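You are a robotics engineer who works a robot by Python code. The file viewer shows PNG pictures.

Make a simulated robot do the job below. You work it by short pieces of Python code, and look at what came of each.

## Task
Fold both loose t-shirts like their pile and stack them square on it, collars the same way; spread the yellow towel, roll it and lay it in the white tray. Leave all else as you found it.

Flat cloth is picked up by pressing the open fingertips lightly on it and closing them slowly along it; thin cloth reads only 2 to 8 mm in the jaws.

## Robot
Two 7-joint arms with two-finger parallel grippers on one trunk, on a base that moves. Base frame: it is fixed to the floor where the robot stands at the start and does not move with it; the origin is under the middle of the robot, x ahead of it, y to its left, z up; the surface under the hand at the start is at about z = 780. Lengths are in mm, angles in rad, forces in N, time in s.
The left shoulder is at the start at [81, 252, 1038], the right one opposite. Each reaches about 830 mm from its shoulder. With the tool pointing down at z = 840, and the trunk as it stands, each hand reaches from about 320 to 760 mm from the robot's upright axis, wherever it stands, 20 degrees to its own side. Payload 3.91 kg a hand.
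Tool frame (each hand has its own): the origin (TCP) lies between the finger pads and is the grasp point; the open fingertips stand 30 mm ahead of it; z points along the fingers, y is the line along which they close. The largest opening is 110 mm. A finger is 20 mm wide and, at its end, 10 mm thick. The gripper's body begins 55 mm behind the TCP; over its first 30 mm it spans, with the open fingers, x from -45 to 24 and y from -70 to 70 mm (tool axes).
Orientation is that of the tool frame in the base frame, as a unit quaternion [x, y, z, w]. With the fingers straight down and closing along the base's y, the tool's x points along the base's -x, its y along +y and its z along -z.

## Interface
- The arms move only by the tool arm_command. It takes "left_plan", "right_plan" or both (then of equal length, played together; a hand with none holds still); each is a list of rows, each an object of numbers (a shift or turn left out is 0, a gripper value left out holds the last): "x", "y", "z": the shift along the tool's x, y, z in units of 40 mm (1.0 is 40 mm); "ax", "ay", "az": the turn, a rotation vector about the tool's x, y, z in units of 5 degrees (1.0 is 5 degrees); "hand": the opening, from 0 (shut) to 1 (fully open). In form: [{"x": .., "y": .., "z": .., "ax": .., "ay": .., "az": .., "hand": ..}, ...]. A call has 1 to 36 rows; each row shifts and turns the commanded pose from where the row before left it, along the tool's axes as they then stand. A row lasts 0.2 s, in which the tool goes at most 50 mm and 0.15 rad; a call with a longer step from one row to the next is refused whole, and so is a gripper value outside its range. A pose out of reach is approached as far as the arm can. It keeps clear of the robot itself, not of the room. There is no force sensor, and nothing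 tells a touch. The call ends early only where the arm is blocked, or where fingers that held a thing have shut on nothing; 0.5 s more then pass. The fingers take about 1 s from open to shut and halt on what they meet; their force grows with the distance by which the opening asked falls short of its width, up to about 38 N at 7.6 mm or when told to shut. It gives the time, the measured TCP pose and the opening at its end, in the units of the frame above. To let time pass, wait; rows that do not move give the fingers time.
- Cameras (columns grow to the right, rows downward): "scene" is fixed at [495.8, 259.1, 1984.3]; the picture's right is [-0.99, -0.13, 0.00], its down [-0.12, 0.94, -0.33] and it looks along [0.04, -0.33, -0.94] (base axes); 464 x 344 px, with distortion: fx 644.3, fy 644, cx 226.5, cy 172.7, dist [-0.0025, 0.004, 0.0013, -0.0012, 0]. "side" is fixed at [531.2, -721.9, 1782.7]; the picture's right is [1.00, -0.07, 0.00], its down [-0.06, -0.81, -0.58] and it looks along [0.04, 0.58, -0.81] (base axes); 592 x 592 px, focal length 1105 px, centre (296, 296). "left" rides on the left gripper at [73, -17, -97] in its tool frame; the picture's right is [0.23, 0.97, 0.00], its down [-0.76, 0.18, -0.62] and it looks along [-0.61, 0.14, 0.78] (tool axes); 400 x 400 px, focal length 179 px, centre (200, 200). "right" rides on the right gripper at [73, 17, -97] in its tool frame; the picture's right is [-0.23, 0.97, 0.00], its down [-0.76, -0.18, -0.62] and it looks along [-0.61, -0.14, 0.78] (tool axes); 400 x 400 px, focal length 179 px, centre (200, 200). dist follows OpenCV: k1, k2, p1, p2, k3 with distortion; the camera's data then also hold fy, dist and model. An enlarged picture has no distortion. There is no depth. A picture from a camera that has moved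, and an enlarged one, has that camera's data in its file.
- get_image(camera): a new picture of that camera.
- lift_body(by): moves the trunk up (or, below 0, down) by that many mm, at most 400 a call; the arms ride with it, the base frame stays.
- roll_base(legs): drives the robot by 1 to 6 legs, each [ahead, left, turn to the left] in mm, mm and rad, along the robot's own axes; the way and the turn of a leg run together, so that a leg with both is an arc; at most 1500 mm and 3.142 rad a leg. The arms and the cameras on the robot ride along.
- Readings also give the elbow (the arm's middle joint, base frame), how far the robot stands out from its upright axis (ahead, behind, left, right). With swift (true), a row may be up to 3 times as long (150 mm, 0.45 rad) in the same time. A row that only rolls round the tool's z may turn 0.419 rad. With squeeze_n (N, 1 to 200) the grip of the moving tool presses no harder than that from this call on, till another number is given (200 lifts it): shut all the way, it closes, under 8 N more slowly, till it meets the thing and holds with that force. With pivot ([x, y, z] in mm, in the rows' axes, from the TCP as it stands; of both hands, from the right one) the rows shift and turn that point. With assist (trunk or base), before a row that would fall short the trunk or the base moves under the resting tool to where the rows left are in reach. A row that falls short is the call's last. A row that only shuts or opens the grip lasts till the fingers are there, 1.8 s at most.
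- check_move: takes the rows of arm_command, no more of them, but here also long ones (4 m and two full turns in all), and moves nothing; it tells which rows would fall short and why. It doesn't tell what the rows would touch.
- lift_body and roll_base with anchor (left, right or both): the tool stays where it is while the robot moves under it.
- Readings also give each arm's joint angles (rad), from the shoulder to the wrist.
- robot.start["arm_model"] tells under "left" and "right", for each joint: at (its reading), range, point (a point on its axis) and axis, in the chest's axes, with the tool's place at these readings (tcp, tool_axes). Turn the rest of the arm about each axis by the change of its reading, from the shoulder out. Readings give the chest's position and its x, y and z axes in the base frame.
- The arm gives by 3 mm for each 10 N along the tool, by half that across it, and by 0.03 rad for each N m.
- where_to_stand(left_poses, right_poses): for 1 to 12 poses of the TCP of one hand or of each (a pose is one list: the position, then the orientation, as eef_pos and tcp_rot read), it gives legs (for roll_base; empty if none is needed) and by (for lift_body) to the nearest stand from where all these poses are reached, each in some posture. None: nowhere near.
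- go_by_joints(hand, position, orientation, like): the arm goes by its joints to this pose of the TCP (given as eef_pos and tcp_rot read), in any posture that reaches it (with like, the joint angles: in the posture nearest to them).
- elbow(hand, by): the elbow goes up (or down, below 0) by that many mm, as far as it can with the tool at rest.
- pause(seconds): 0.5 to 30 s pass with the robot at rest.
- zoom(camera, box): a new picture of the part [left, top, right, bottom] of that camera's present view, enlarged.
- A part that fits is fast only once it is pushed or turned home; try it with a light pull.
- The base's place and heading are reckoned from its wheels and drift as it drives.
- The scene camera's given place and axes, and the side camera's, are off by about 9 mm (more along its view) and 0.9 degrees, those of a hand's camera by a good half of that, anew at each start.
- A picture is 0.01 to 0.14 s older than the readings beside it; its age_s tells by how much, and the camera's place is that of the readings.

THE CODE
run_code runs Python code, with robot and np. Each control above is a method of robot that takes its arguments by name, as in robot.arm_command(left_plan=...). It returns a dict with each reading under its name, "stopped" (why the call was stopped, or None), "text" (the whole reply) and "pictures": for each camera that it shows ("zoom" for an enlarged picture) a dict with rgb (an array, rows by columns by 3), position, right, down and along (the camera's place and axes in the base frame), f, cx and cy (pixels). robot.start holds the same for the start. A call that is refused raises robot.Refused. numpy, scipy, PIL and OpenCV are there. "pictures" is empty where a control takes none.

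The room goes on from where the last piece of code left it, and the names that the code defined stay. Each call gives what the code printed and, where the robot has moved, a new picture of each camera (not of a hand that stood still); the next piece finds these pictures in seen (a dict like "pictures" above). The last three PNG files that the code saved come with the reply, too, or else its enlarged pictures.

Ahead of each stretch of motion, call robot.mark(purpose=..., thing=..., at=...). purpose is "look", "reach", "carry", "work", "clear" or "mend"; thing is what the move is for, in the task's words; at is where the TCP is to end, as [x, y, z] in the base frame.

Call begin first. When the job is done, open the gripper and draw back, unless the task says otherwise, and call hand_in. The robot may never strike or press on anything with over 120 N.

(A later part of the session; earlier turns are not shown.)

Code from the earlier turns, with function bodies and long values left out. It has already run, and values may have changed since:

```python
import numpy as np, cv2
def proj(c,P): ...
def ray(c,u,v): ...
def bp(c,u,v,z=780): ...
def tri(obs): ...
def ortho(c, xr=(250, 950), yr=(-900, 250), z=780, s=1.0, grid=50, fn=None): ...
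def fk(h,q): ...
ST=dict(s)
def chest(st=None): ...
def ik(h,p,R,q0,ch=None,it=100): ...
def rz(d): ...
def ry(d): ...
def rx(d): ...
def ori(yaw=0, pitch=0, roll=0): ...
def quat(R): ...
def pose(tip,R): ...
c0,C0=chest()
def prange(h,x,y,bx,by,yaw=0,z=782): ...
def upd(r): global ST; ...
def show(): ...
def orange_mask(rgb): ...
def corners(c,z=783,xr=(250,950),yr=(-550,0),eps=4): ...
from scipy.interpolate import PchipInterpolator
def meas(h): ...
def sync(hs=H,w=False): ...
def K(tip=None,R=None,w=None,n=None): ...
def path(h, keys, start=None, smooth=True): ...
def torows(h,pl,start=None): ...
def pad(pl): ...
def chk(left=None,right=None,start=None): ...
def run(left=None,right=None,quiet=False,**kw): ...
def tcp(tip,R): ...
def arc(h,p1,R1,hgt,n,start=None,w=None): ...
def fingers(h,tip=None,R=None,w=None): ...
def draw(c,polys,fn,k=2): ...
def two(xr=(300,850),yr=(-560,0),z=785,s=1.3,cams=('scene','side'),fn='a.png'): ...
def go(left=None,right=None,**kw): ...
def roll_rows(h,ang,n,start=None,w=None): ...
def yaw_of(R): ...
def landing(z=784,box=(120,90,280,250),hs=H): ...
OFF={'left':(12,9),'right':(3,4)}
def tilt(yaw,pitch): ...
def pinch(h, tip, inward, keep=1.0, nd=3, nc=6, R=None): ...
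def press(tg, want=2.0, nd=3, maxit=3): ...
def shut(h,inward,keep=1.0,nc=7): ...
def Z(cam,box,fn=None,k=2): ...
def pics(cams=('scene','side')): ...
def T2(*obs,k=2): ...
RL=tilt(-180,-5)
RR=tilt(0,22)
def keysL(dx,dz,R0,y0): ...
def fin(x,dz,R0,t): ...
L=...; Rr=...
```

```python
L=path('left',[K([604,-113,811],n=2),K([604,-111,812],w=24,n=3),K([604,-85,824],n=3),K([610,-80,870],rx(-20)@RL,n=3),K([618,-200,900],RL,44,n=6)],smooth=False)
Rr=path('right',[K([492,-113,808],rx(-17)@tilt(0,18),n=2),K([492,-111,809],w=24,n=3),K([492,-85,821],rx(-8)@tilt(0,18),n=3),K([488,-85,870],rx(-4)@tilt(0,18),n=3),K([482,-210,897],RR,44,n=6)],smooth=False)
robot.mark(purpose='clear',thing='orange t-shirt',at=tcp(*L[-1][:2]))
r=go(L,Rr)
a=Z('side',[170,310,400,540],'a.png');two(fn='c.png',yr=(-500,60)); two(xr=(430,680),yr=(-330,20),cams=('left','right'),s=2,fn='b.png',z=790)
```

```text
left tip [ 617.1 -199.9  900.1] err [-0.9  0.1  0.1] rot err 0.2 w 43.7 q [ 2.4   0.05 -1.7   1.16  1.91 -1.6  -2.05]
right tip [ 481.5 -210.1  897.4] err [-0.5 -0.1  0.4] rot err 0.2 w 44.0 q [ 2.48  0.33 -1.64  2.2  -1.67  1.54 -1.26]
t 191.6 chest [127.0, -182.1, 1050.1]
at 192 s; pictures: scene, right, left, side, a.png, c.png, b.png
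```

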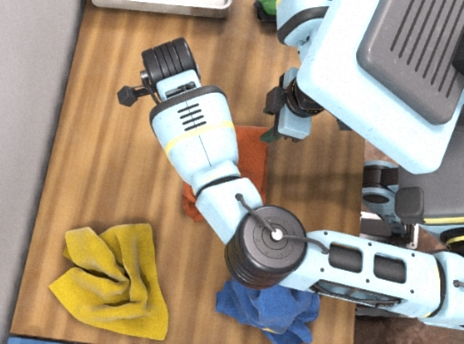

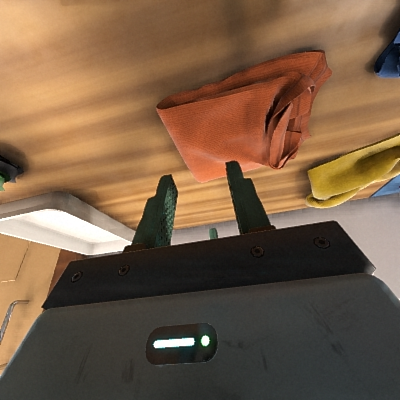

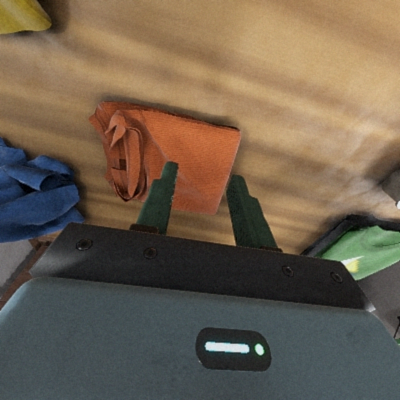

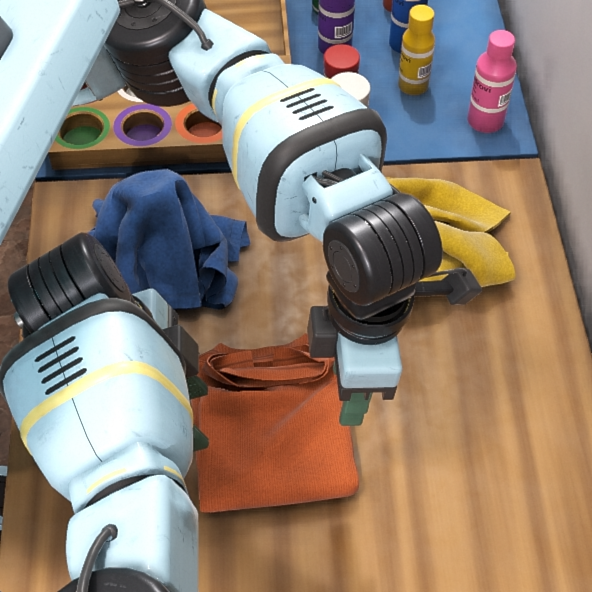

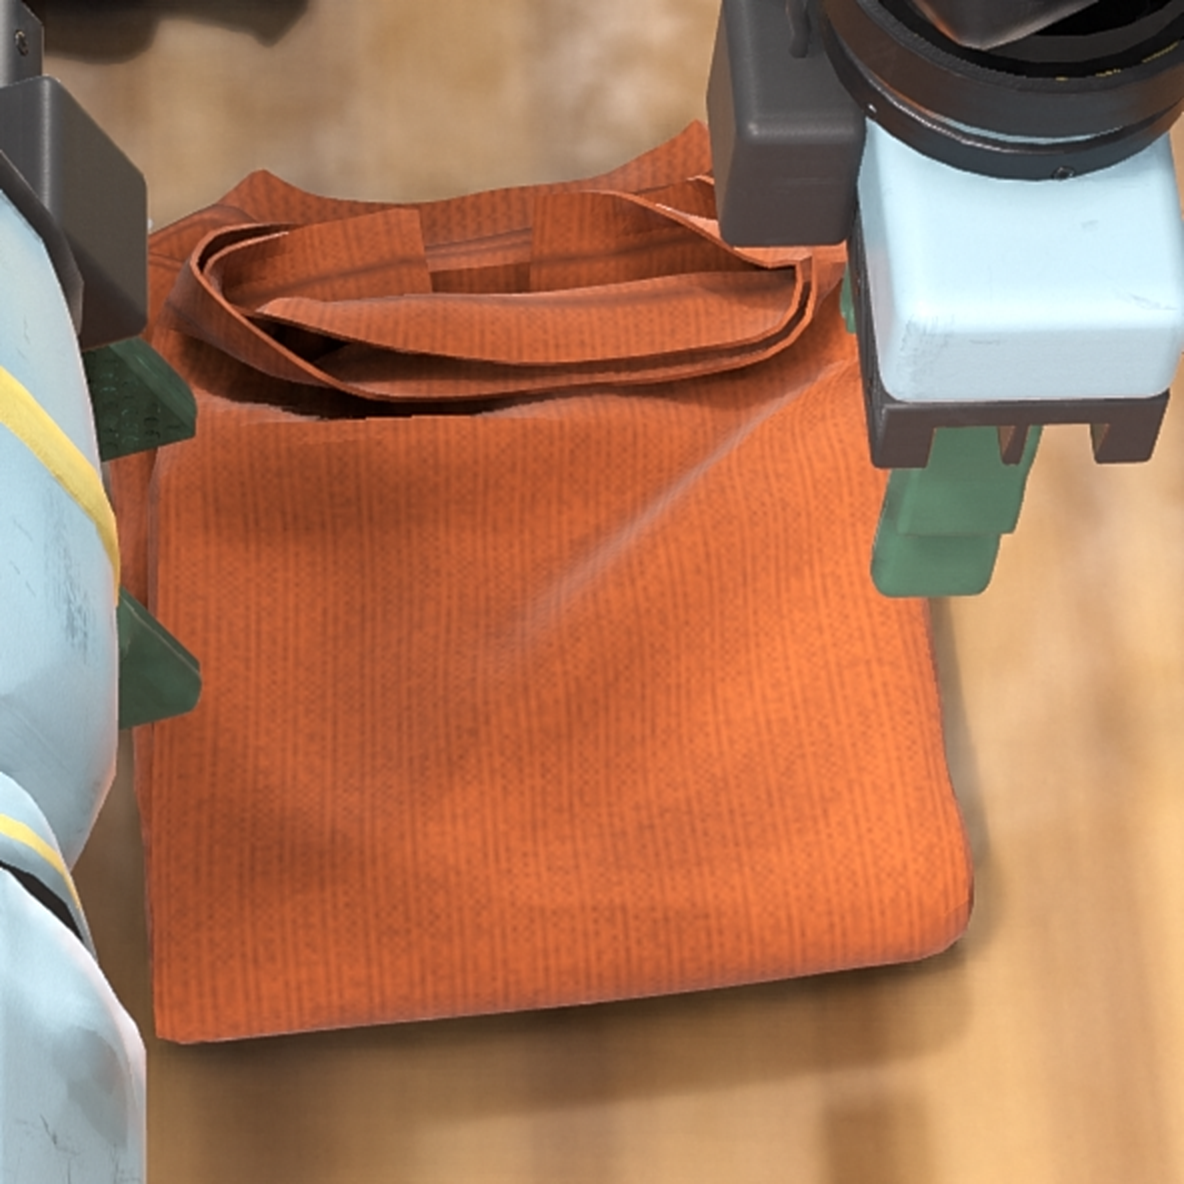

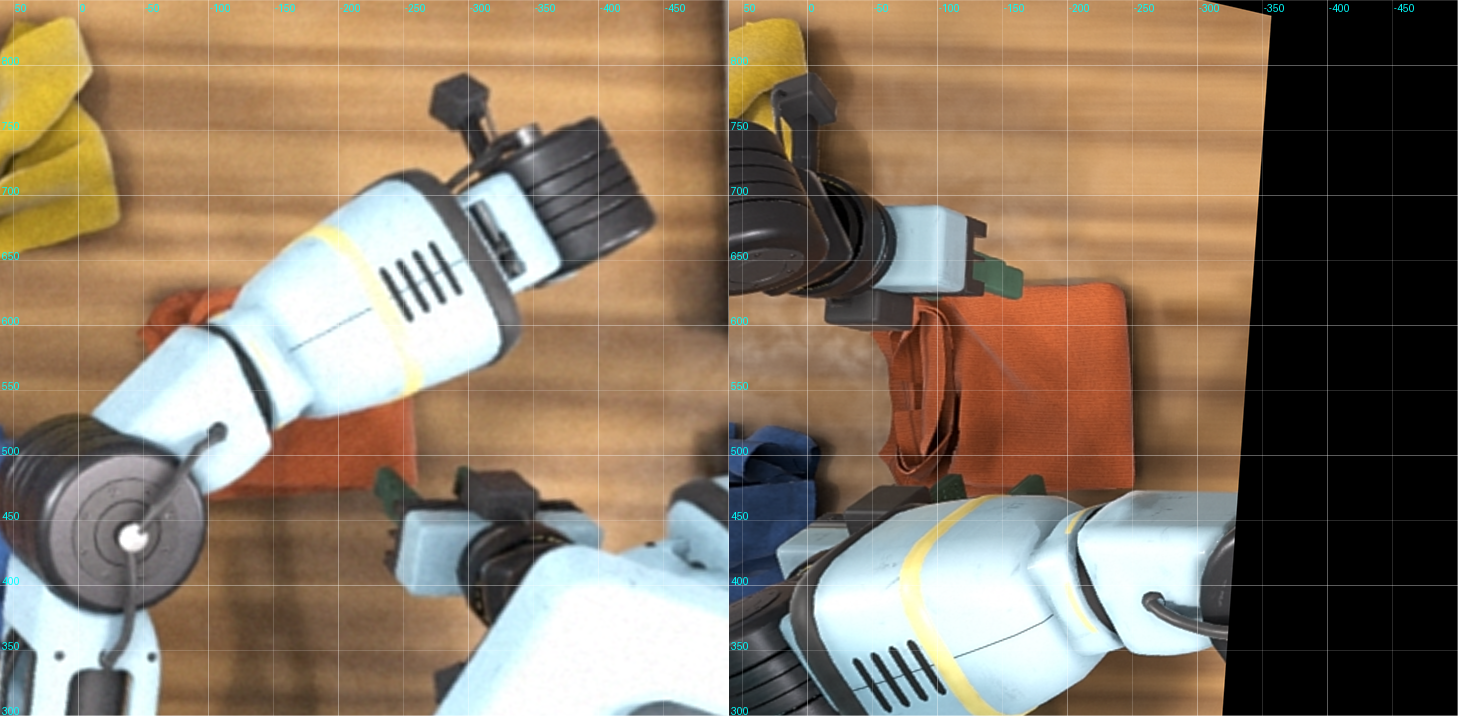

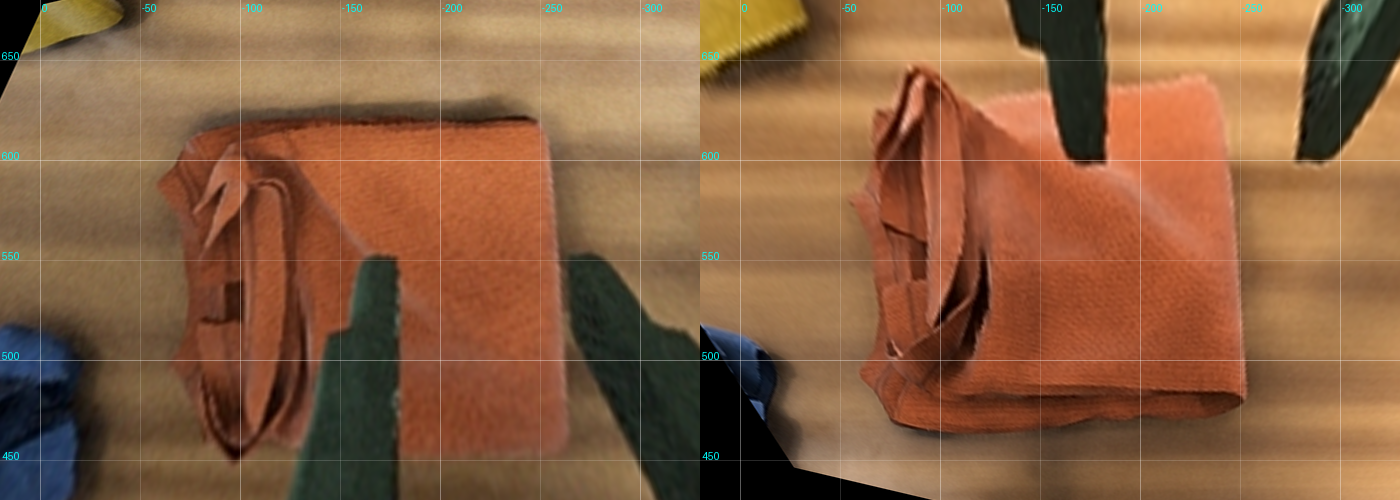

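```python
robot.mark(purpose='reach',thing='orange t-shirt',at=[608,-255,825])
r=upd(robot.roll_base(legs=[[0,-110,0]])); show(); sync()
RLs=rx(38)@tilt(-180,-3); RRs=rx(38)@tilt(0,18)
def from_lower(P,R,w,u):
    return np.array(P,float)+w/2*np.array(u)
u38=np.array([0,np.cos(np.radians(38)),np.sin(np.radians(38))])
tl=from_lower([606,-254,800],RLs,40,u38); tr=from_lower([493,-260,798],RRs,40,u38)
L=path('left',[K(tl+[0,-12,25],RLs,40,n=7),K(tl,n=3)]); Rr=path('right',[K(tr+[0,-12,25],RRs,40,n=7),K(tr,n=3)])
r=go(L,Rr)
for h,fn in(('left','a.png'),('right','b.png')):
    c=Z(h,(100,70,300,270)); c=dict(c); c['cx']+=OFF[h][0]*.8;c['cy']+=OFF[h][1]*.8; p,_=meas(h)
    draw(c,[(f,'cyan') for f in fingers(h)]+[(f,'yellow') for f in fingers(h,p-[0,0,13])],fn)
c=Z('side',[170,380,400,590],'c.png')
```

```text
left tip [ 618.  -309.3  899.9] z [-0.08 -0.   -1.  ] y [ 0. -1. -0.] w 43.7 q [ 2.4   0.05 -1.7   1.16  1.91 -1.6  -2.05]
right tip [ 482.2 -319.7  897.1] z [ 0.37 -0.   -0.93] y [ 0.  1. -0.] w 44.0 q [ 2.48  0.33 -1.64  2.2  -1.67  1.54 -1.26]
t 193.6 base [62.3, -295.3, 0.005] chest [128.0, -291.6, 1050.3] stopped None
left tip [ 605.6 -238.2  812.5] err [-0.4  0.1  0.2] rot err 0.1 w 40.7 q [ 2.31 -0.17 -2.02  1.06  1.72 -1.86 -2.  ]
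right tip [ 492.6 -244.3  810.7] err [-0.4 -0.   0.4] rot err 0.2 w 41.1 q [ 2.02  0.52 -1.66  2.24 -2.27  0.97 -1.12]
t 196.0 chest [127.9, -291.6, 1050.7]
at 196 s; pictures: scene, right, left, side, a.png, b.png, c.png
```

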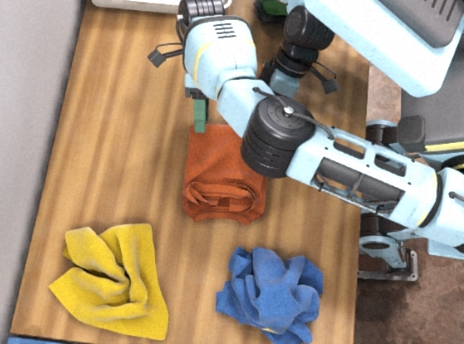

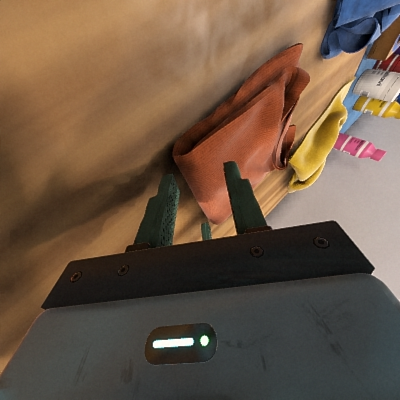

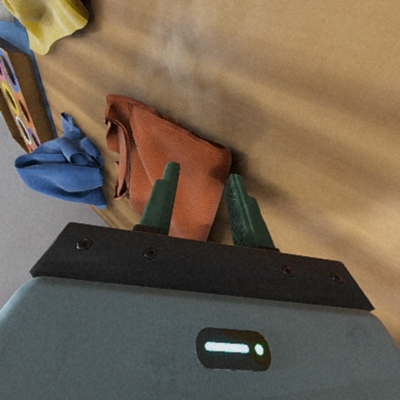

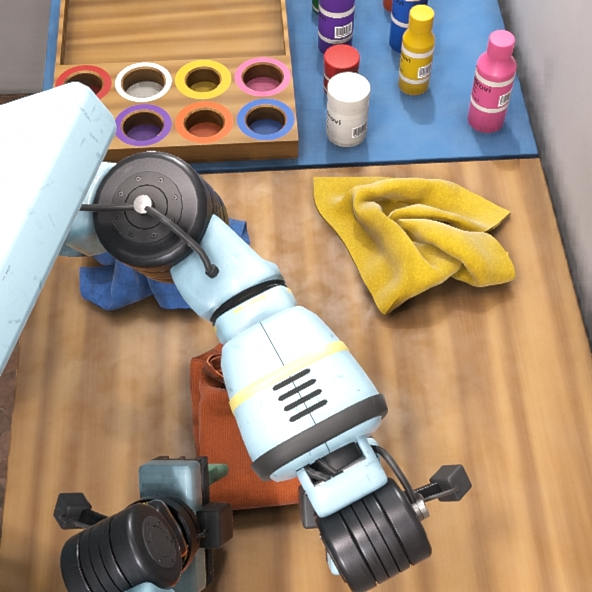

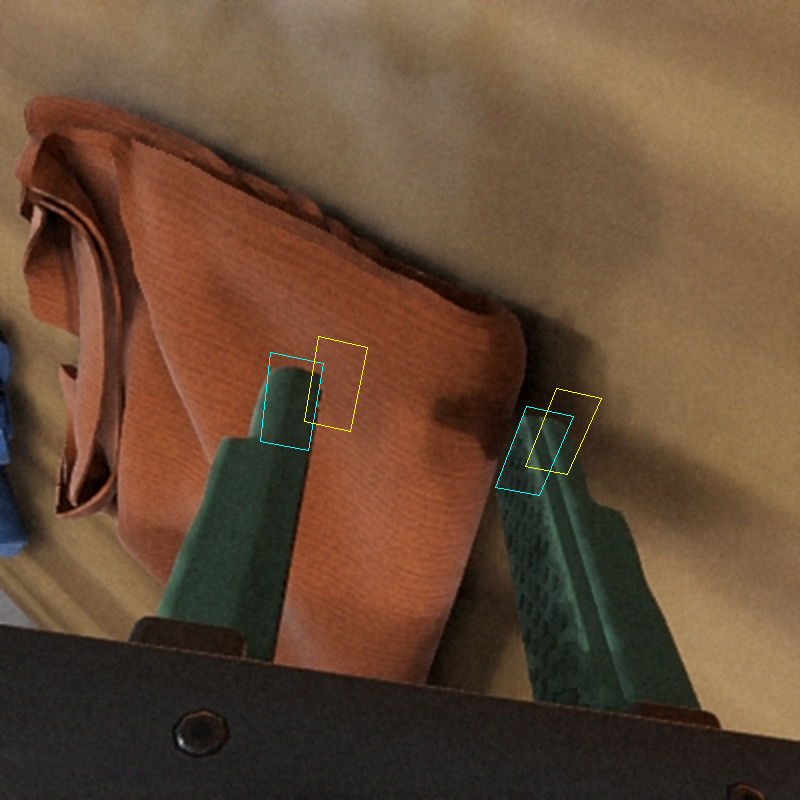

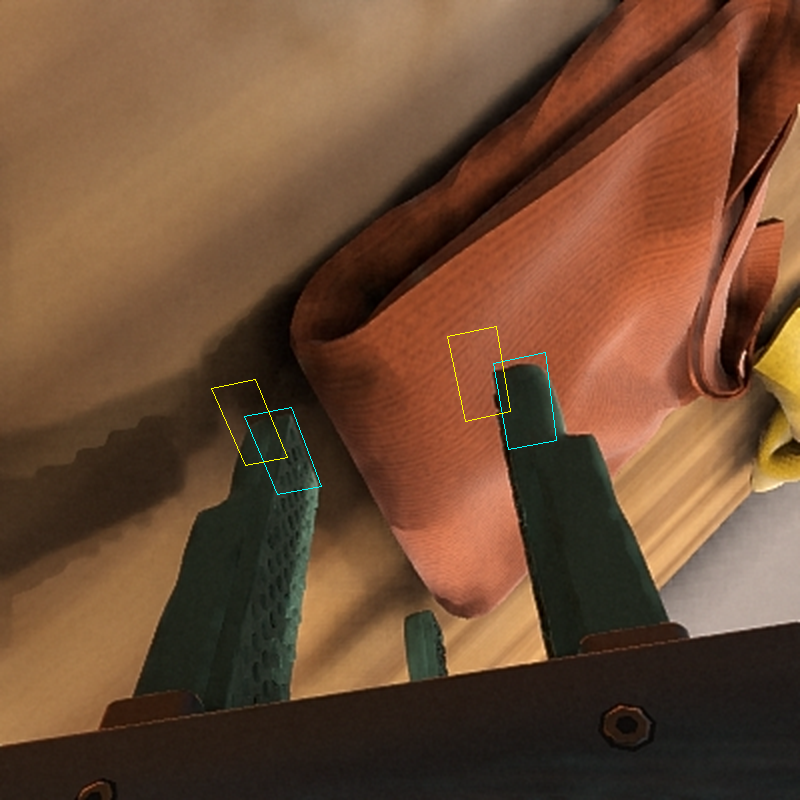

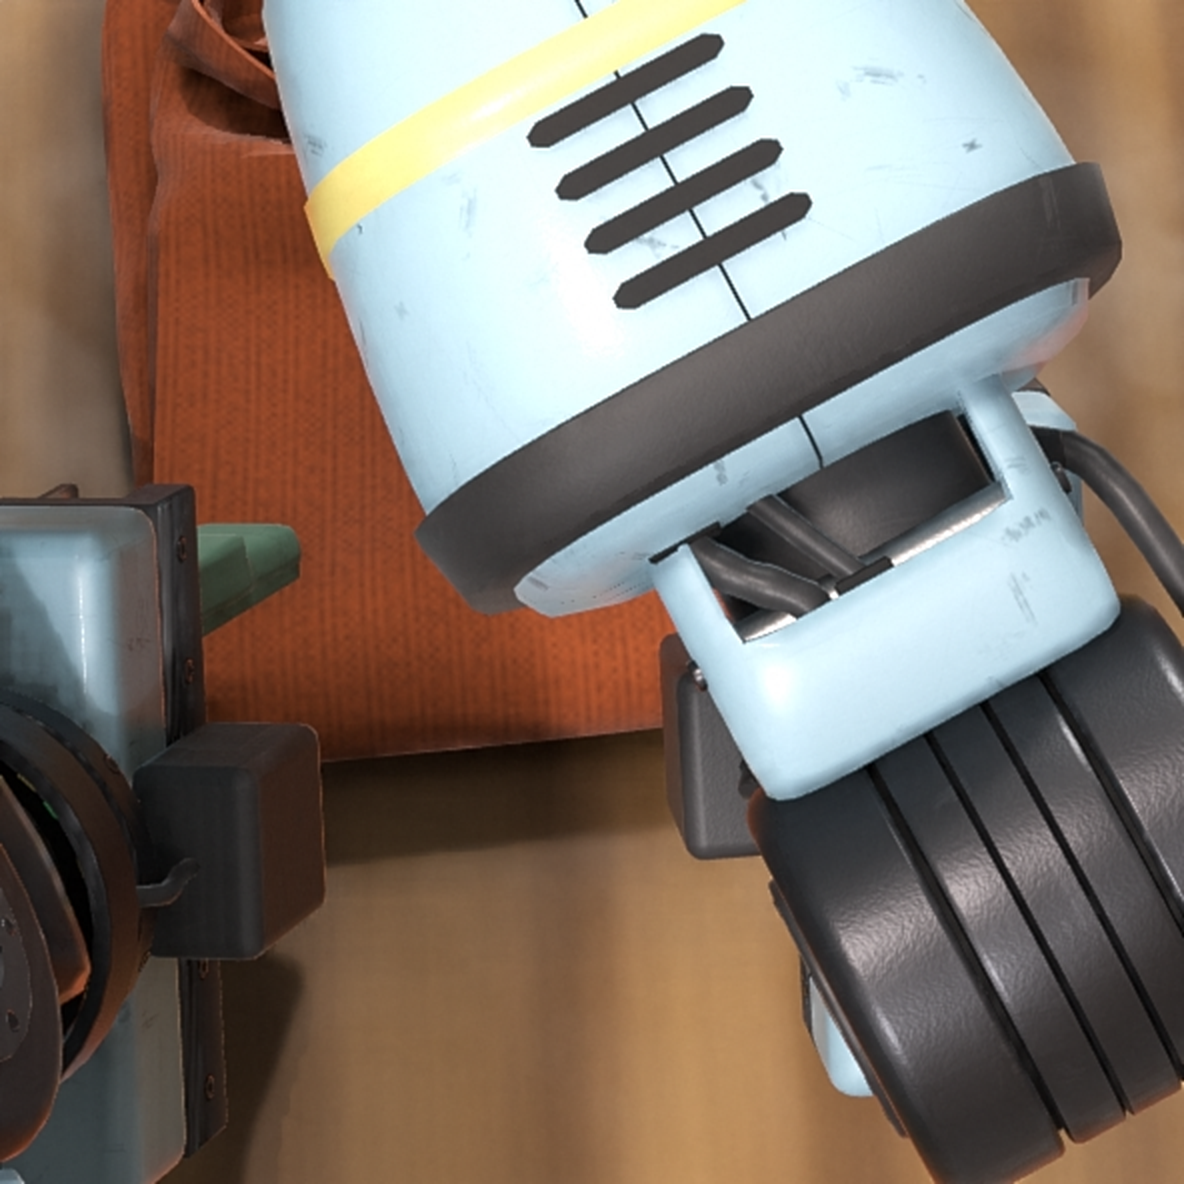

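```python
def scoop(h,Pl,adv1,adv2,u,R,w=40,fw=np.array([0,1.,0])):
    Pl=np.array(Pl,float)
    return path(h,[K(from_lower(Pl,R,w,u),R,w,n=3),K(from_lower(Pl+adv1*fw,R,w,u),n=2),K(from_lower(Pl+(adv1+adv2)*fw,R,7,u),w=5,n=6),K(w=0,n=2)],smooth=False)
L=scoop('left',[606,-254,786.5],12,9,u38,RLs); Rr=scoop('right',[492,-260,784.5],14,9,u38,RRs)
robot.mark(purpose='reach',thing='orange t-shirt',at=tcp(*L[-1][:2]))
r=go(L,Rr); a=Z('left',(100,70,300,270),'a.png'); b=Z('right',(100,70,300,270),'b.png')
```

```text
left tip [ 605.6 -230.4  790.1] err [-0.4 -0.2  1.4] rot err 0.3 w 7.0 q [ 2.28 -0.16 -2.06  1.07  1.72 -1.83 -1.99]
right tip [ 491.6 -233.5  788.2] err [-0.4  0.8  1.5] rot err 0.5 w 7.4 q [ 1.96  0.49 -1.68  2.21 -2.35  0.97 -1.11]
t 199.4 chest [127.7, -291.5, 1049.8]
at 199 s; pictures: scene, right, left, side, a.png, b.png
```

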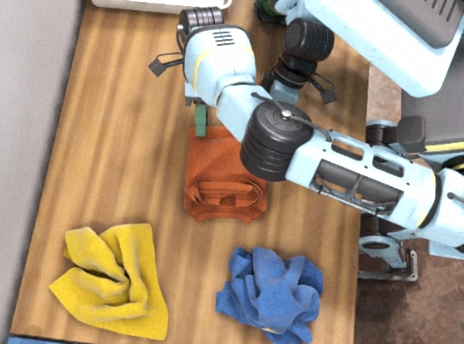

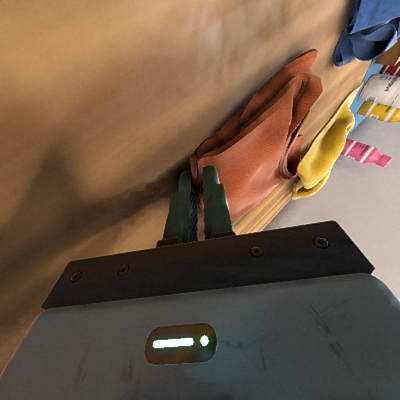

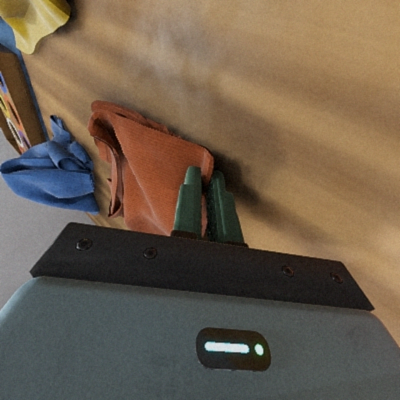

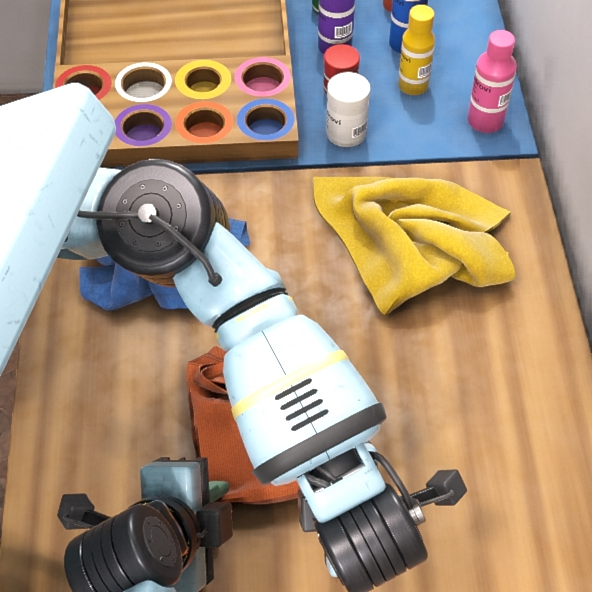

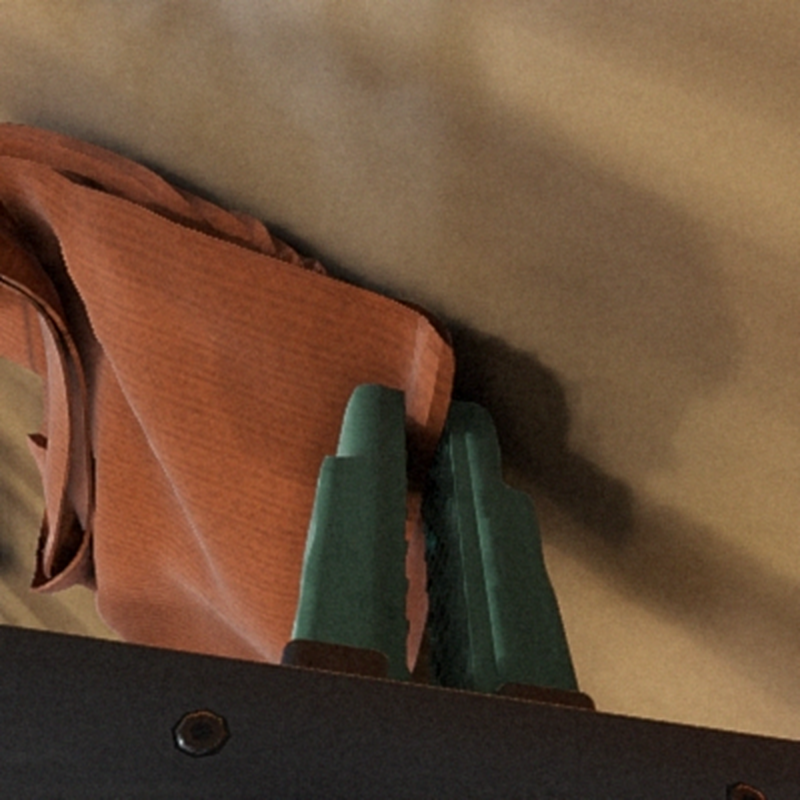

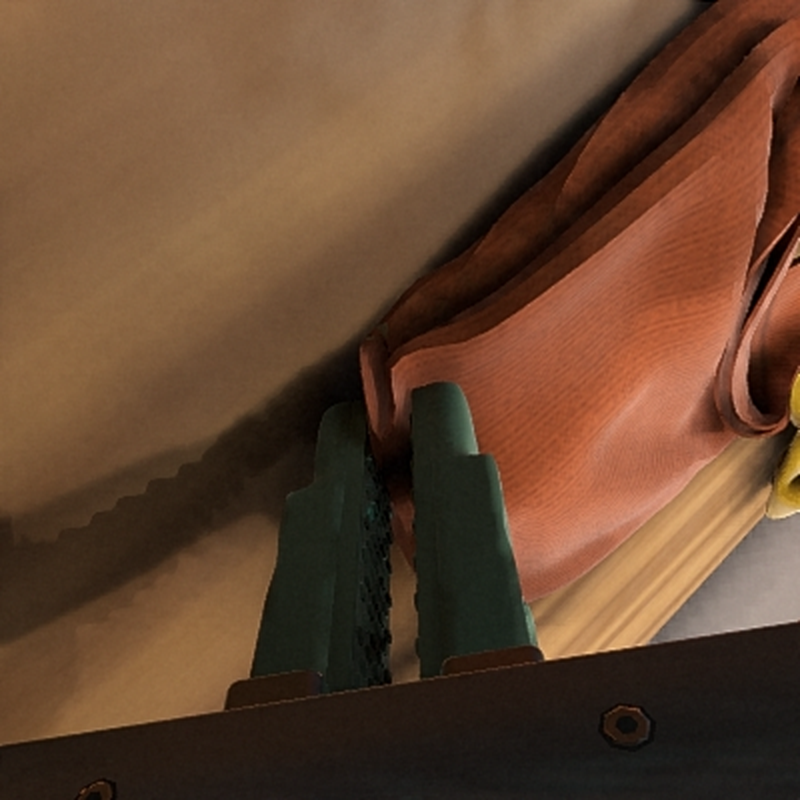

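```python
def pair(mid,phi,roll,pl,pr,half=57,dz=-2):
    F=rz(phi); mid=np.array(mid,float)
    return (mid+F@[half,0,0],F@rx(roll)@tilt(-180,pl)),(mid-F@[half,0,0]+[0,0,dz],F@rx(roll)@tilt(0,pr))
def pairpath(keys,w=None,half=57):
    # keys: (mid,phi,roll,pl,pr,n); the first is the start
    T=np.cumsum([0]+[k[5] for k in keys[1:]]); V=np.array([list(k[0])+list(k[1:5]) for k in keys],float)
    v=PchipInterpolator(T,V)(np.arange(1,T[-1]+1)); L=[];Rr=[]
    for x in v:
        a,b=pair(x[:3],*x[3:],half=half); L.append((a[0],a[1],0 if w is None else w)); Rr.append((b[0],b[1],0 if w is None else w))
    return L,Rr
k0=([549,-232,788.7],1,38,-3,18,0)
L,Rr=pairpath([k0,([549,-215,850],1,30,-3,18,4),([545,-215,950],3,12,-3,18,5),([535,-240,1030],20,0,-4,17,6),([520,-292,1045],90,-5,-11,11,12)])
robot.mark(purpose='carry',thing='orange t-shirt',at=[355,-527,850])
r=go(L,Rr); a=Z('left',(0,0,400,400),'a.png'); b=Z('right',(0,0,400,400),'b.png'); c=Z('side',[100,350,342,592],'c.png')
```

```text
Traceback (most recent call last):
  File "code67", line 15, in <module>
    r=go(L,Rr); a=Z('left',(0,0,400,400),'a.png'); b=Z('right',(0,0,400,400),'b.png'); c=Z('side',[100,350,342,592],'c.png')
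  File "code21", line 15, in go
    if 'every row is in reach' not in t: raise RuntimeError('not run: '+t)
                                         ^^^^^^^^^^^^^^^^^^^^^^^^^^^^^^^^^
RuntimeError: not run: right hand would fall short: row 14, 15, 16 (row 14: the arm would meet the robot's body; short by 14.0 mm and 0.07 rad; another posture of the arm reaches the last pose; with assist the robot looks for a place from which the rows are in reach)
at 199 s; pictures: scene, side
```

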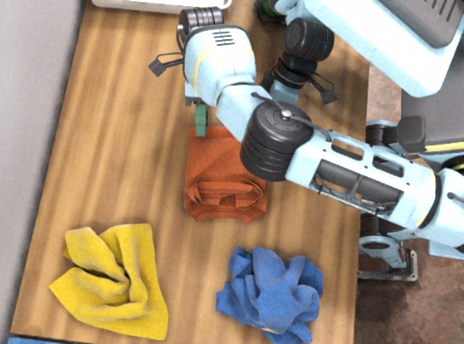

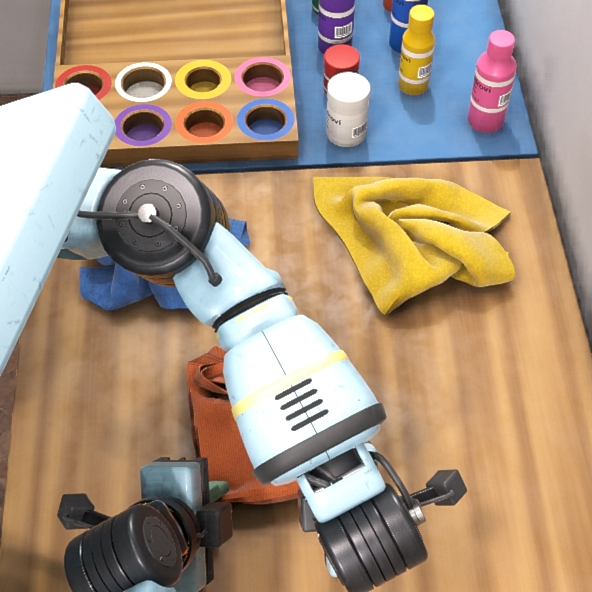

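```python
L,Rr=pairpath([k0,([549,-218,850],1,30,-3,18,4),([555,-235,945],12,16,-4,17,5),([565,-275,1015],45,6,-7,15,6),([560,-292,1035],90,-8,-11,11,8)])
r=go(L,Rr); a=Z('left',(0,0,400,400),'a.png'); b=Z('right',(0,0,400,400),'b.png'); c=Z('side',[100,350,342,592],'c.png')
```

```text
Traceback (most recent call last):
  File "code68", line 3, in <module>
    r=go(L,Rr); a=Z('left',(0,0,400,400),'a.png'); b=Z('right',(0,0,400,400),'b.png'); c=Z('side',[100,350,342,592],'c.png')
  File "code21", line 15, in go
    if 'every row is in reach' not in t: raise RuntimeError('not run: '+t)
                                         ^^^^^^^^^^^^^^^^^^^^^^^^^^^^^^^^^
RuntimeError: not run: right hand would fall short: row 21, 22, 23 (row 21: joint 7 at its end (1 is at the shoulder); short by 5.0 mm and 0.105 rad; another posture of the arm reaches the last pose; with assist the robot looks for a place from which the rows are in reach)
at 199 s; pictures: scene, side
```

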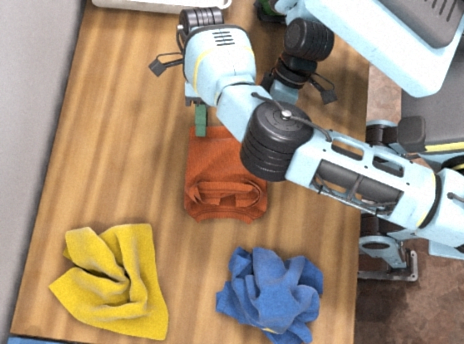

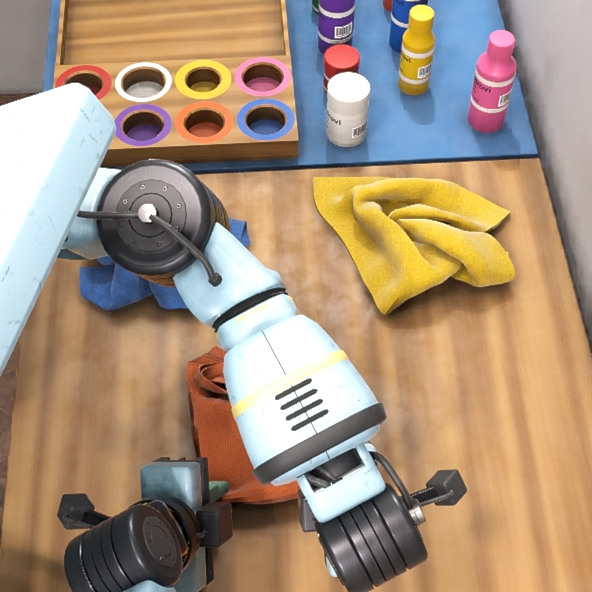

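```python
def pair(mid,phi,roll,pl,pr,tw=0,half=57,dz=-2):
    F=rz(phi); mid=np.array(mid,float)
    return (mid+F@[half,0,0],F@rx(roll)@tilt(-180,pl)),(mid-F@[half,0,0]+[0,0,dz],F@rx(roll)@tilt(0,pr)@rz(tw))
def pairpath(keys,w=0,half=57):
    # keys: (mid,phi,roll,pl,pr,twist,n); the first is the start
    T=np.cumsum([0]+[k[6] for k in keys[1:]]); V=np.array([list(k[0])+list(k[1:6]) for k in keys],float)
    v=PchipInterpolator(T,V)(np.arange(1,T[-1]+1)); L=[];Rr=[]
    for x in v:
        a,b=pair(x[:3],*x[3:],half=half); L.append((a[0],a[1],w)); Rr.append((b[0],b[1],w))
    return L,Rr
def chest_at(bx,by,hd):
    return np.array([bx,by,0])+rz(hd)@[63,0,1049.5], rz(hd)@C0
def sim(h,pl,ch,q=None,step=1):
    q=np.array(ST[h+'_joint angles']) if q is None else q; out=[]
    for p,R,w in pl[::step]:
        q,e,er=ik(h,p-30*R[:,2],R,q,ch); out.append(np.r_[q,e,er])
    return np.array(out)
np.set_printoptions(precision=2,suppress=True,linewidth=160)
lay=[([560,-584,1030],90,-20,-11,11,15,0),([535,-584,985],90,-22,-11,11,15,2),([445,-584,900],90,-30,-11,11,8,2),([355,-584,826],90,-38,-11,11,0,2)]
L,Rr=pairpath(lay)
for b in [(-90,-584,0),(-80,-660,10),(-60,-730,18)]:
    print(b); print(sim('right',Rr,chest_at(*b))[[0,3,5]]); print(sim('left',L,chest_at(*b))[[0,3,5]])
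```

```text
(-90, -584, 0)
[[ 2.79  0.53 -1.95  1.64 -1.49  1.12 -2.97 70.54  0.44]
 [ 2.69  0.48 -2.02  2.06 -1.79  0.98 -2.95  0.17  0.  ]
 [ 2.6   0.38 -2.15  2.42 -2.34  1.17 -2.48  0.    0.  ]]
[[ 2.62  0.34 -1.76  1.34  1.82 -1.28 -0.62  0.02  0.  ]
 [ 2.64  0.5  -1.96  2.06  1.34 -1.04  0.03  0.    0.  ]
 [ 2.54  0.42 -2.09  2.43  0.81 -1.23  0.6   0.    0.  ]]
(-80, -660, 10)
[[ 2.42  0.53 -1.44  1.65 -1.71  1.52 -2.97 30.33  0.24]
 [ 2.73  0.47 -2.03  2.12 -1.81  1.08 -2.72  0.    0.  ]
 [ 2.63  0.25 -2.14  2.43 -2.24  1.28 -2.25  0.    0.  ]]
[[ 2.58  0.26 -1.72  1.23  1.86 -1.29 -0.81  0.12  0.  ]
 [ 2.6   0.51 -1.92  2.01  1.38 -0.98 -0.19  0.    0.  ]
 [ 2.49  0.53 -2.06  2.42  0.77 -1.11  0.35  0.    0.  ]]
(-60, -730, 18)
[[ 2.41  0.51 -1.4   1.63 -1.69  1.6  -2.97 15.03  0.1 ]
 [ 2.4   0.5  -1.67  2.14 -1.94  1.48 -2.64  0.14  0.  ]
 [ 2.32  0.27 -1.86  2.38 -2.22  1.67 -2.31  0.13  0.  ]]
[[ 2.56  0.22 -1.69  1.17  1.89 -1.3  -0.97  0.01  0.  ]
 [ 2.55  0.54 -1.88  1.98  1.43 -0.95 -0.41  0.    0.  ]
 [ 2.44  0.66 -2.02  2.4   0.79 -1.    0.09  0.    0.  ]]
at 199 s; pictures: none, as the robot has not moved
```

```python
k0=([549,-232,788.7],1,38,-3,18,0,0)
L,Rr=pairpath([k0,([549,-218,850],1,30,-3,18,0,4),([555,-235,945],12,16,-4,17,0,5),([565,-275,1015],45,6,-7,15,3,6),([560,-292,1040],76,-8,-11,11,13,7)])
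r=go(L,Rr); a=Z('left',(0,0,400,400),'a.png'); b=Z('right',(0,0,400,400),'b.png'); c=Z('side',[100,350,342,592],'c.png')
```

```text
left tip [ 572.8 -237.6 1040.5] err [-1.  -0.9  0.5] rot err 0.4 w 6.3 q [ 2.66  0.45 -1.6   1.61  2.04 -1.5  -0.64]
right tip [ 546.4 -347.2 1037.2] err [ 0.2  0.1 -0.8] rot err 0.3 w 6.7 q [ 2.5   0.47 -1.34  1.78 -1.32  1.68 -2.87]
t 204.3 chest [128.1, -291.6, 1049.4]
at 206 s; pictures: scene, right, left, side, a.png, b.png, c.png
```

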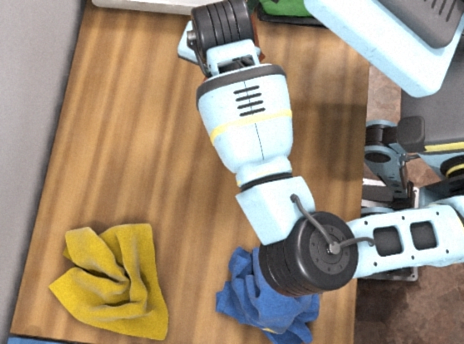

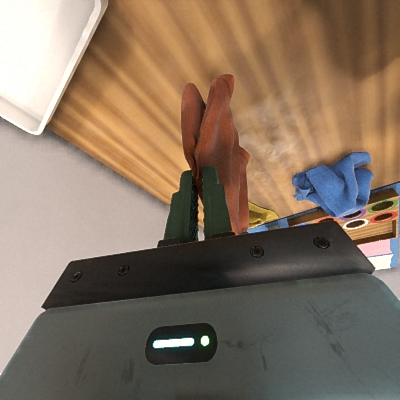

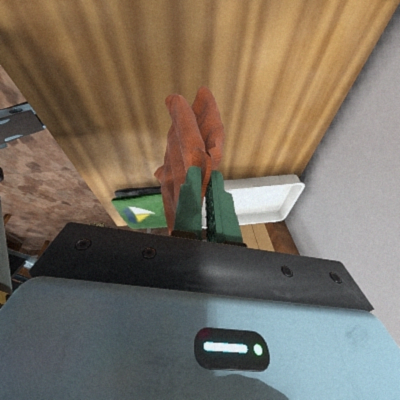

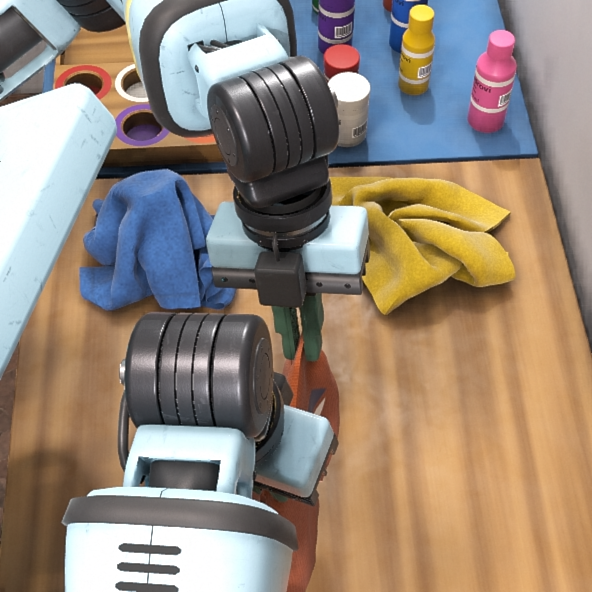

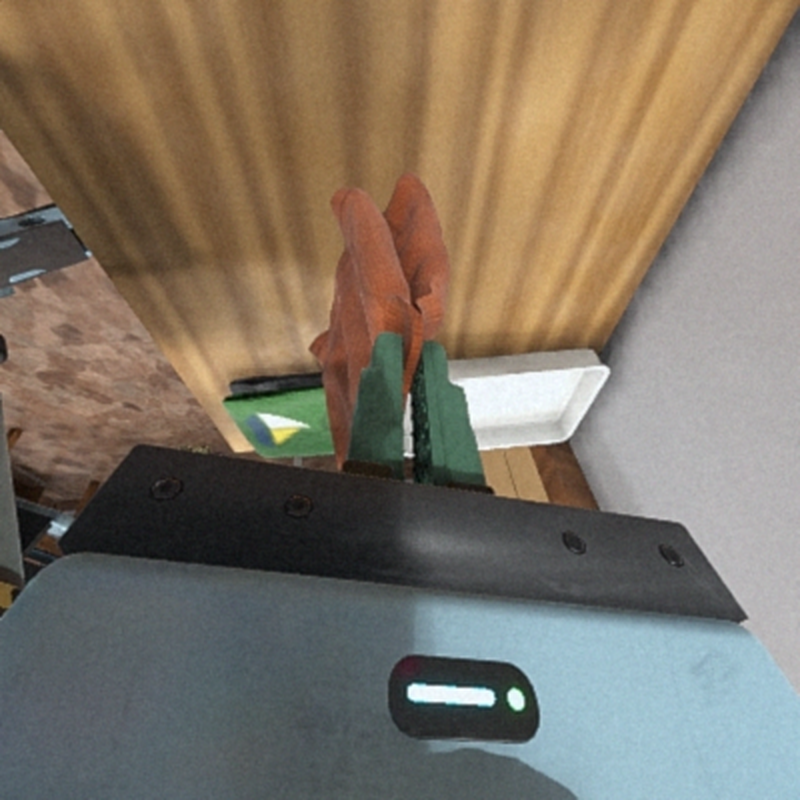

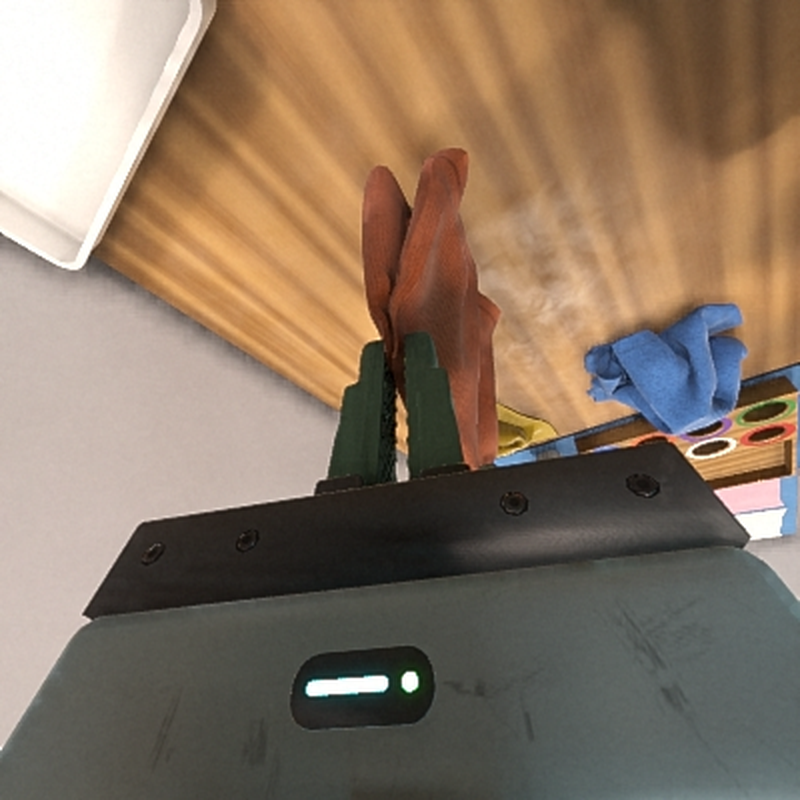

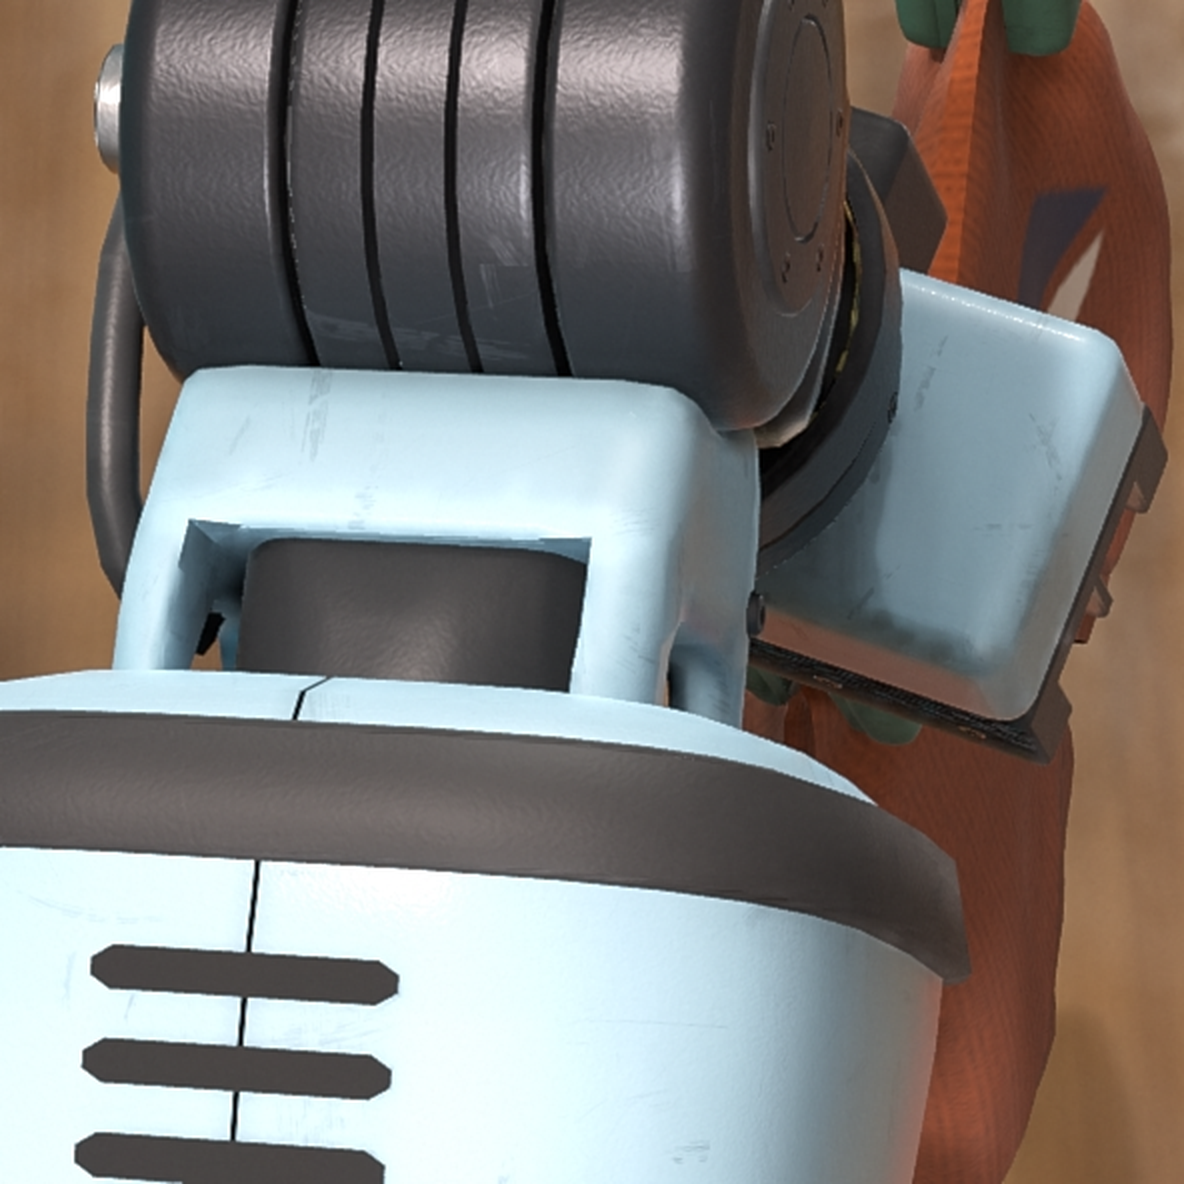

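```python
def drive(x,y,hd,**kw):
    bx,by,bh=ST['robot x, y, heading']; th=np.radians(hd)-bh
    d=(rz(-np.degrees(bh+th/2))@[x-bx,y-by,0])[:2]/np.sinc(th/2/np.pi)
    r=upd(robot.roll_base(legs=[[float(d[0]),float(d[1]),float(th)]],**kw)); show(); sync(); return r
r=drive(-60,-680,14)
two(xr=(280,700),yr=(-760,-420),cams=('scene','left','right'),s=1.5,fn='a.png',z=812); b=Z('scene',[200,0,380,120],'b.png')
```

```text
left tip [ 430.3 -498.4 1039.8] z [ 0.13 -0.2  -0.97] y [ 0.99 -0.    0.14] w 6.3 q [ 2.66  0.45 -1.6   1.61  2.04 -1.5  -0.65]
right tip [ 431.  -611.3 1037.6] z [ 0.13  0.19 -0.97] y [-0.97  0.22 -0.09] w 6.7 q [ 2.5   0.46 -1.34  1.78 -1.32  1.68 -2.87]
t 209.4 base [-54.0, -676.3, 0.255] chest [11.7, -658.5, 1049.4] stopped None
at 211 s; pictures: scene, right, left, side, a.png, b.png
```

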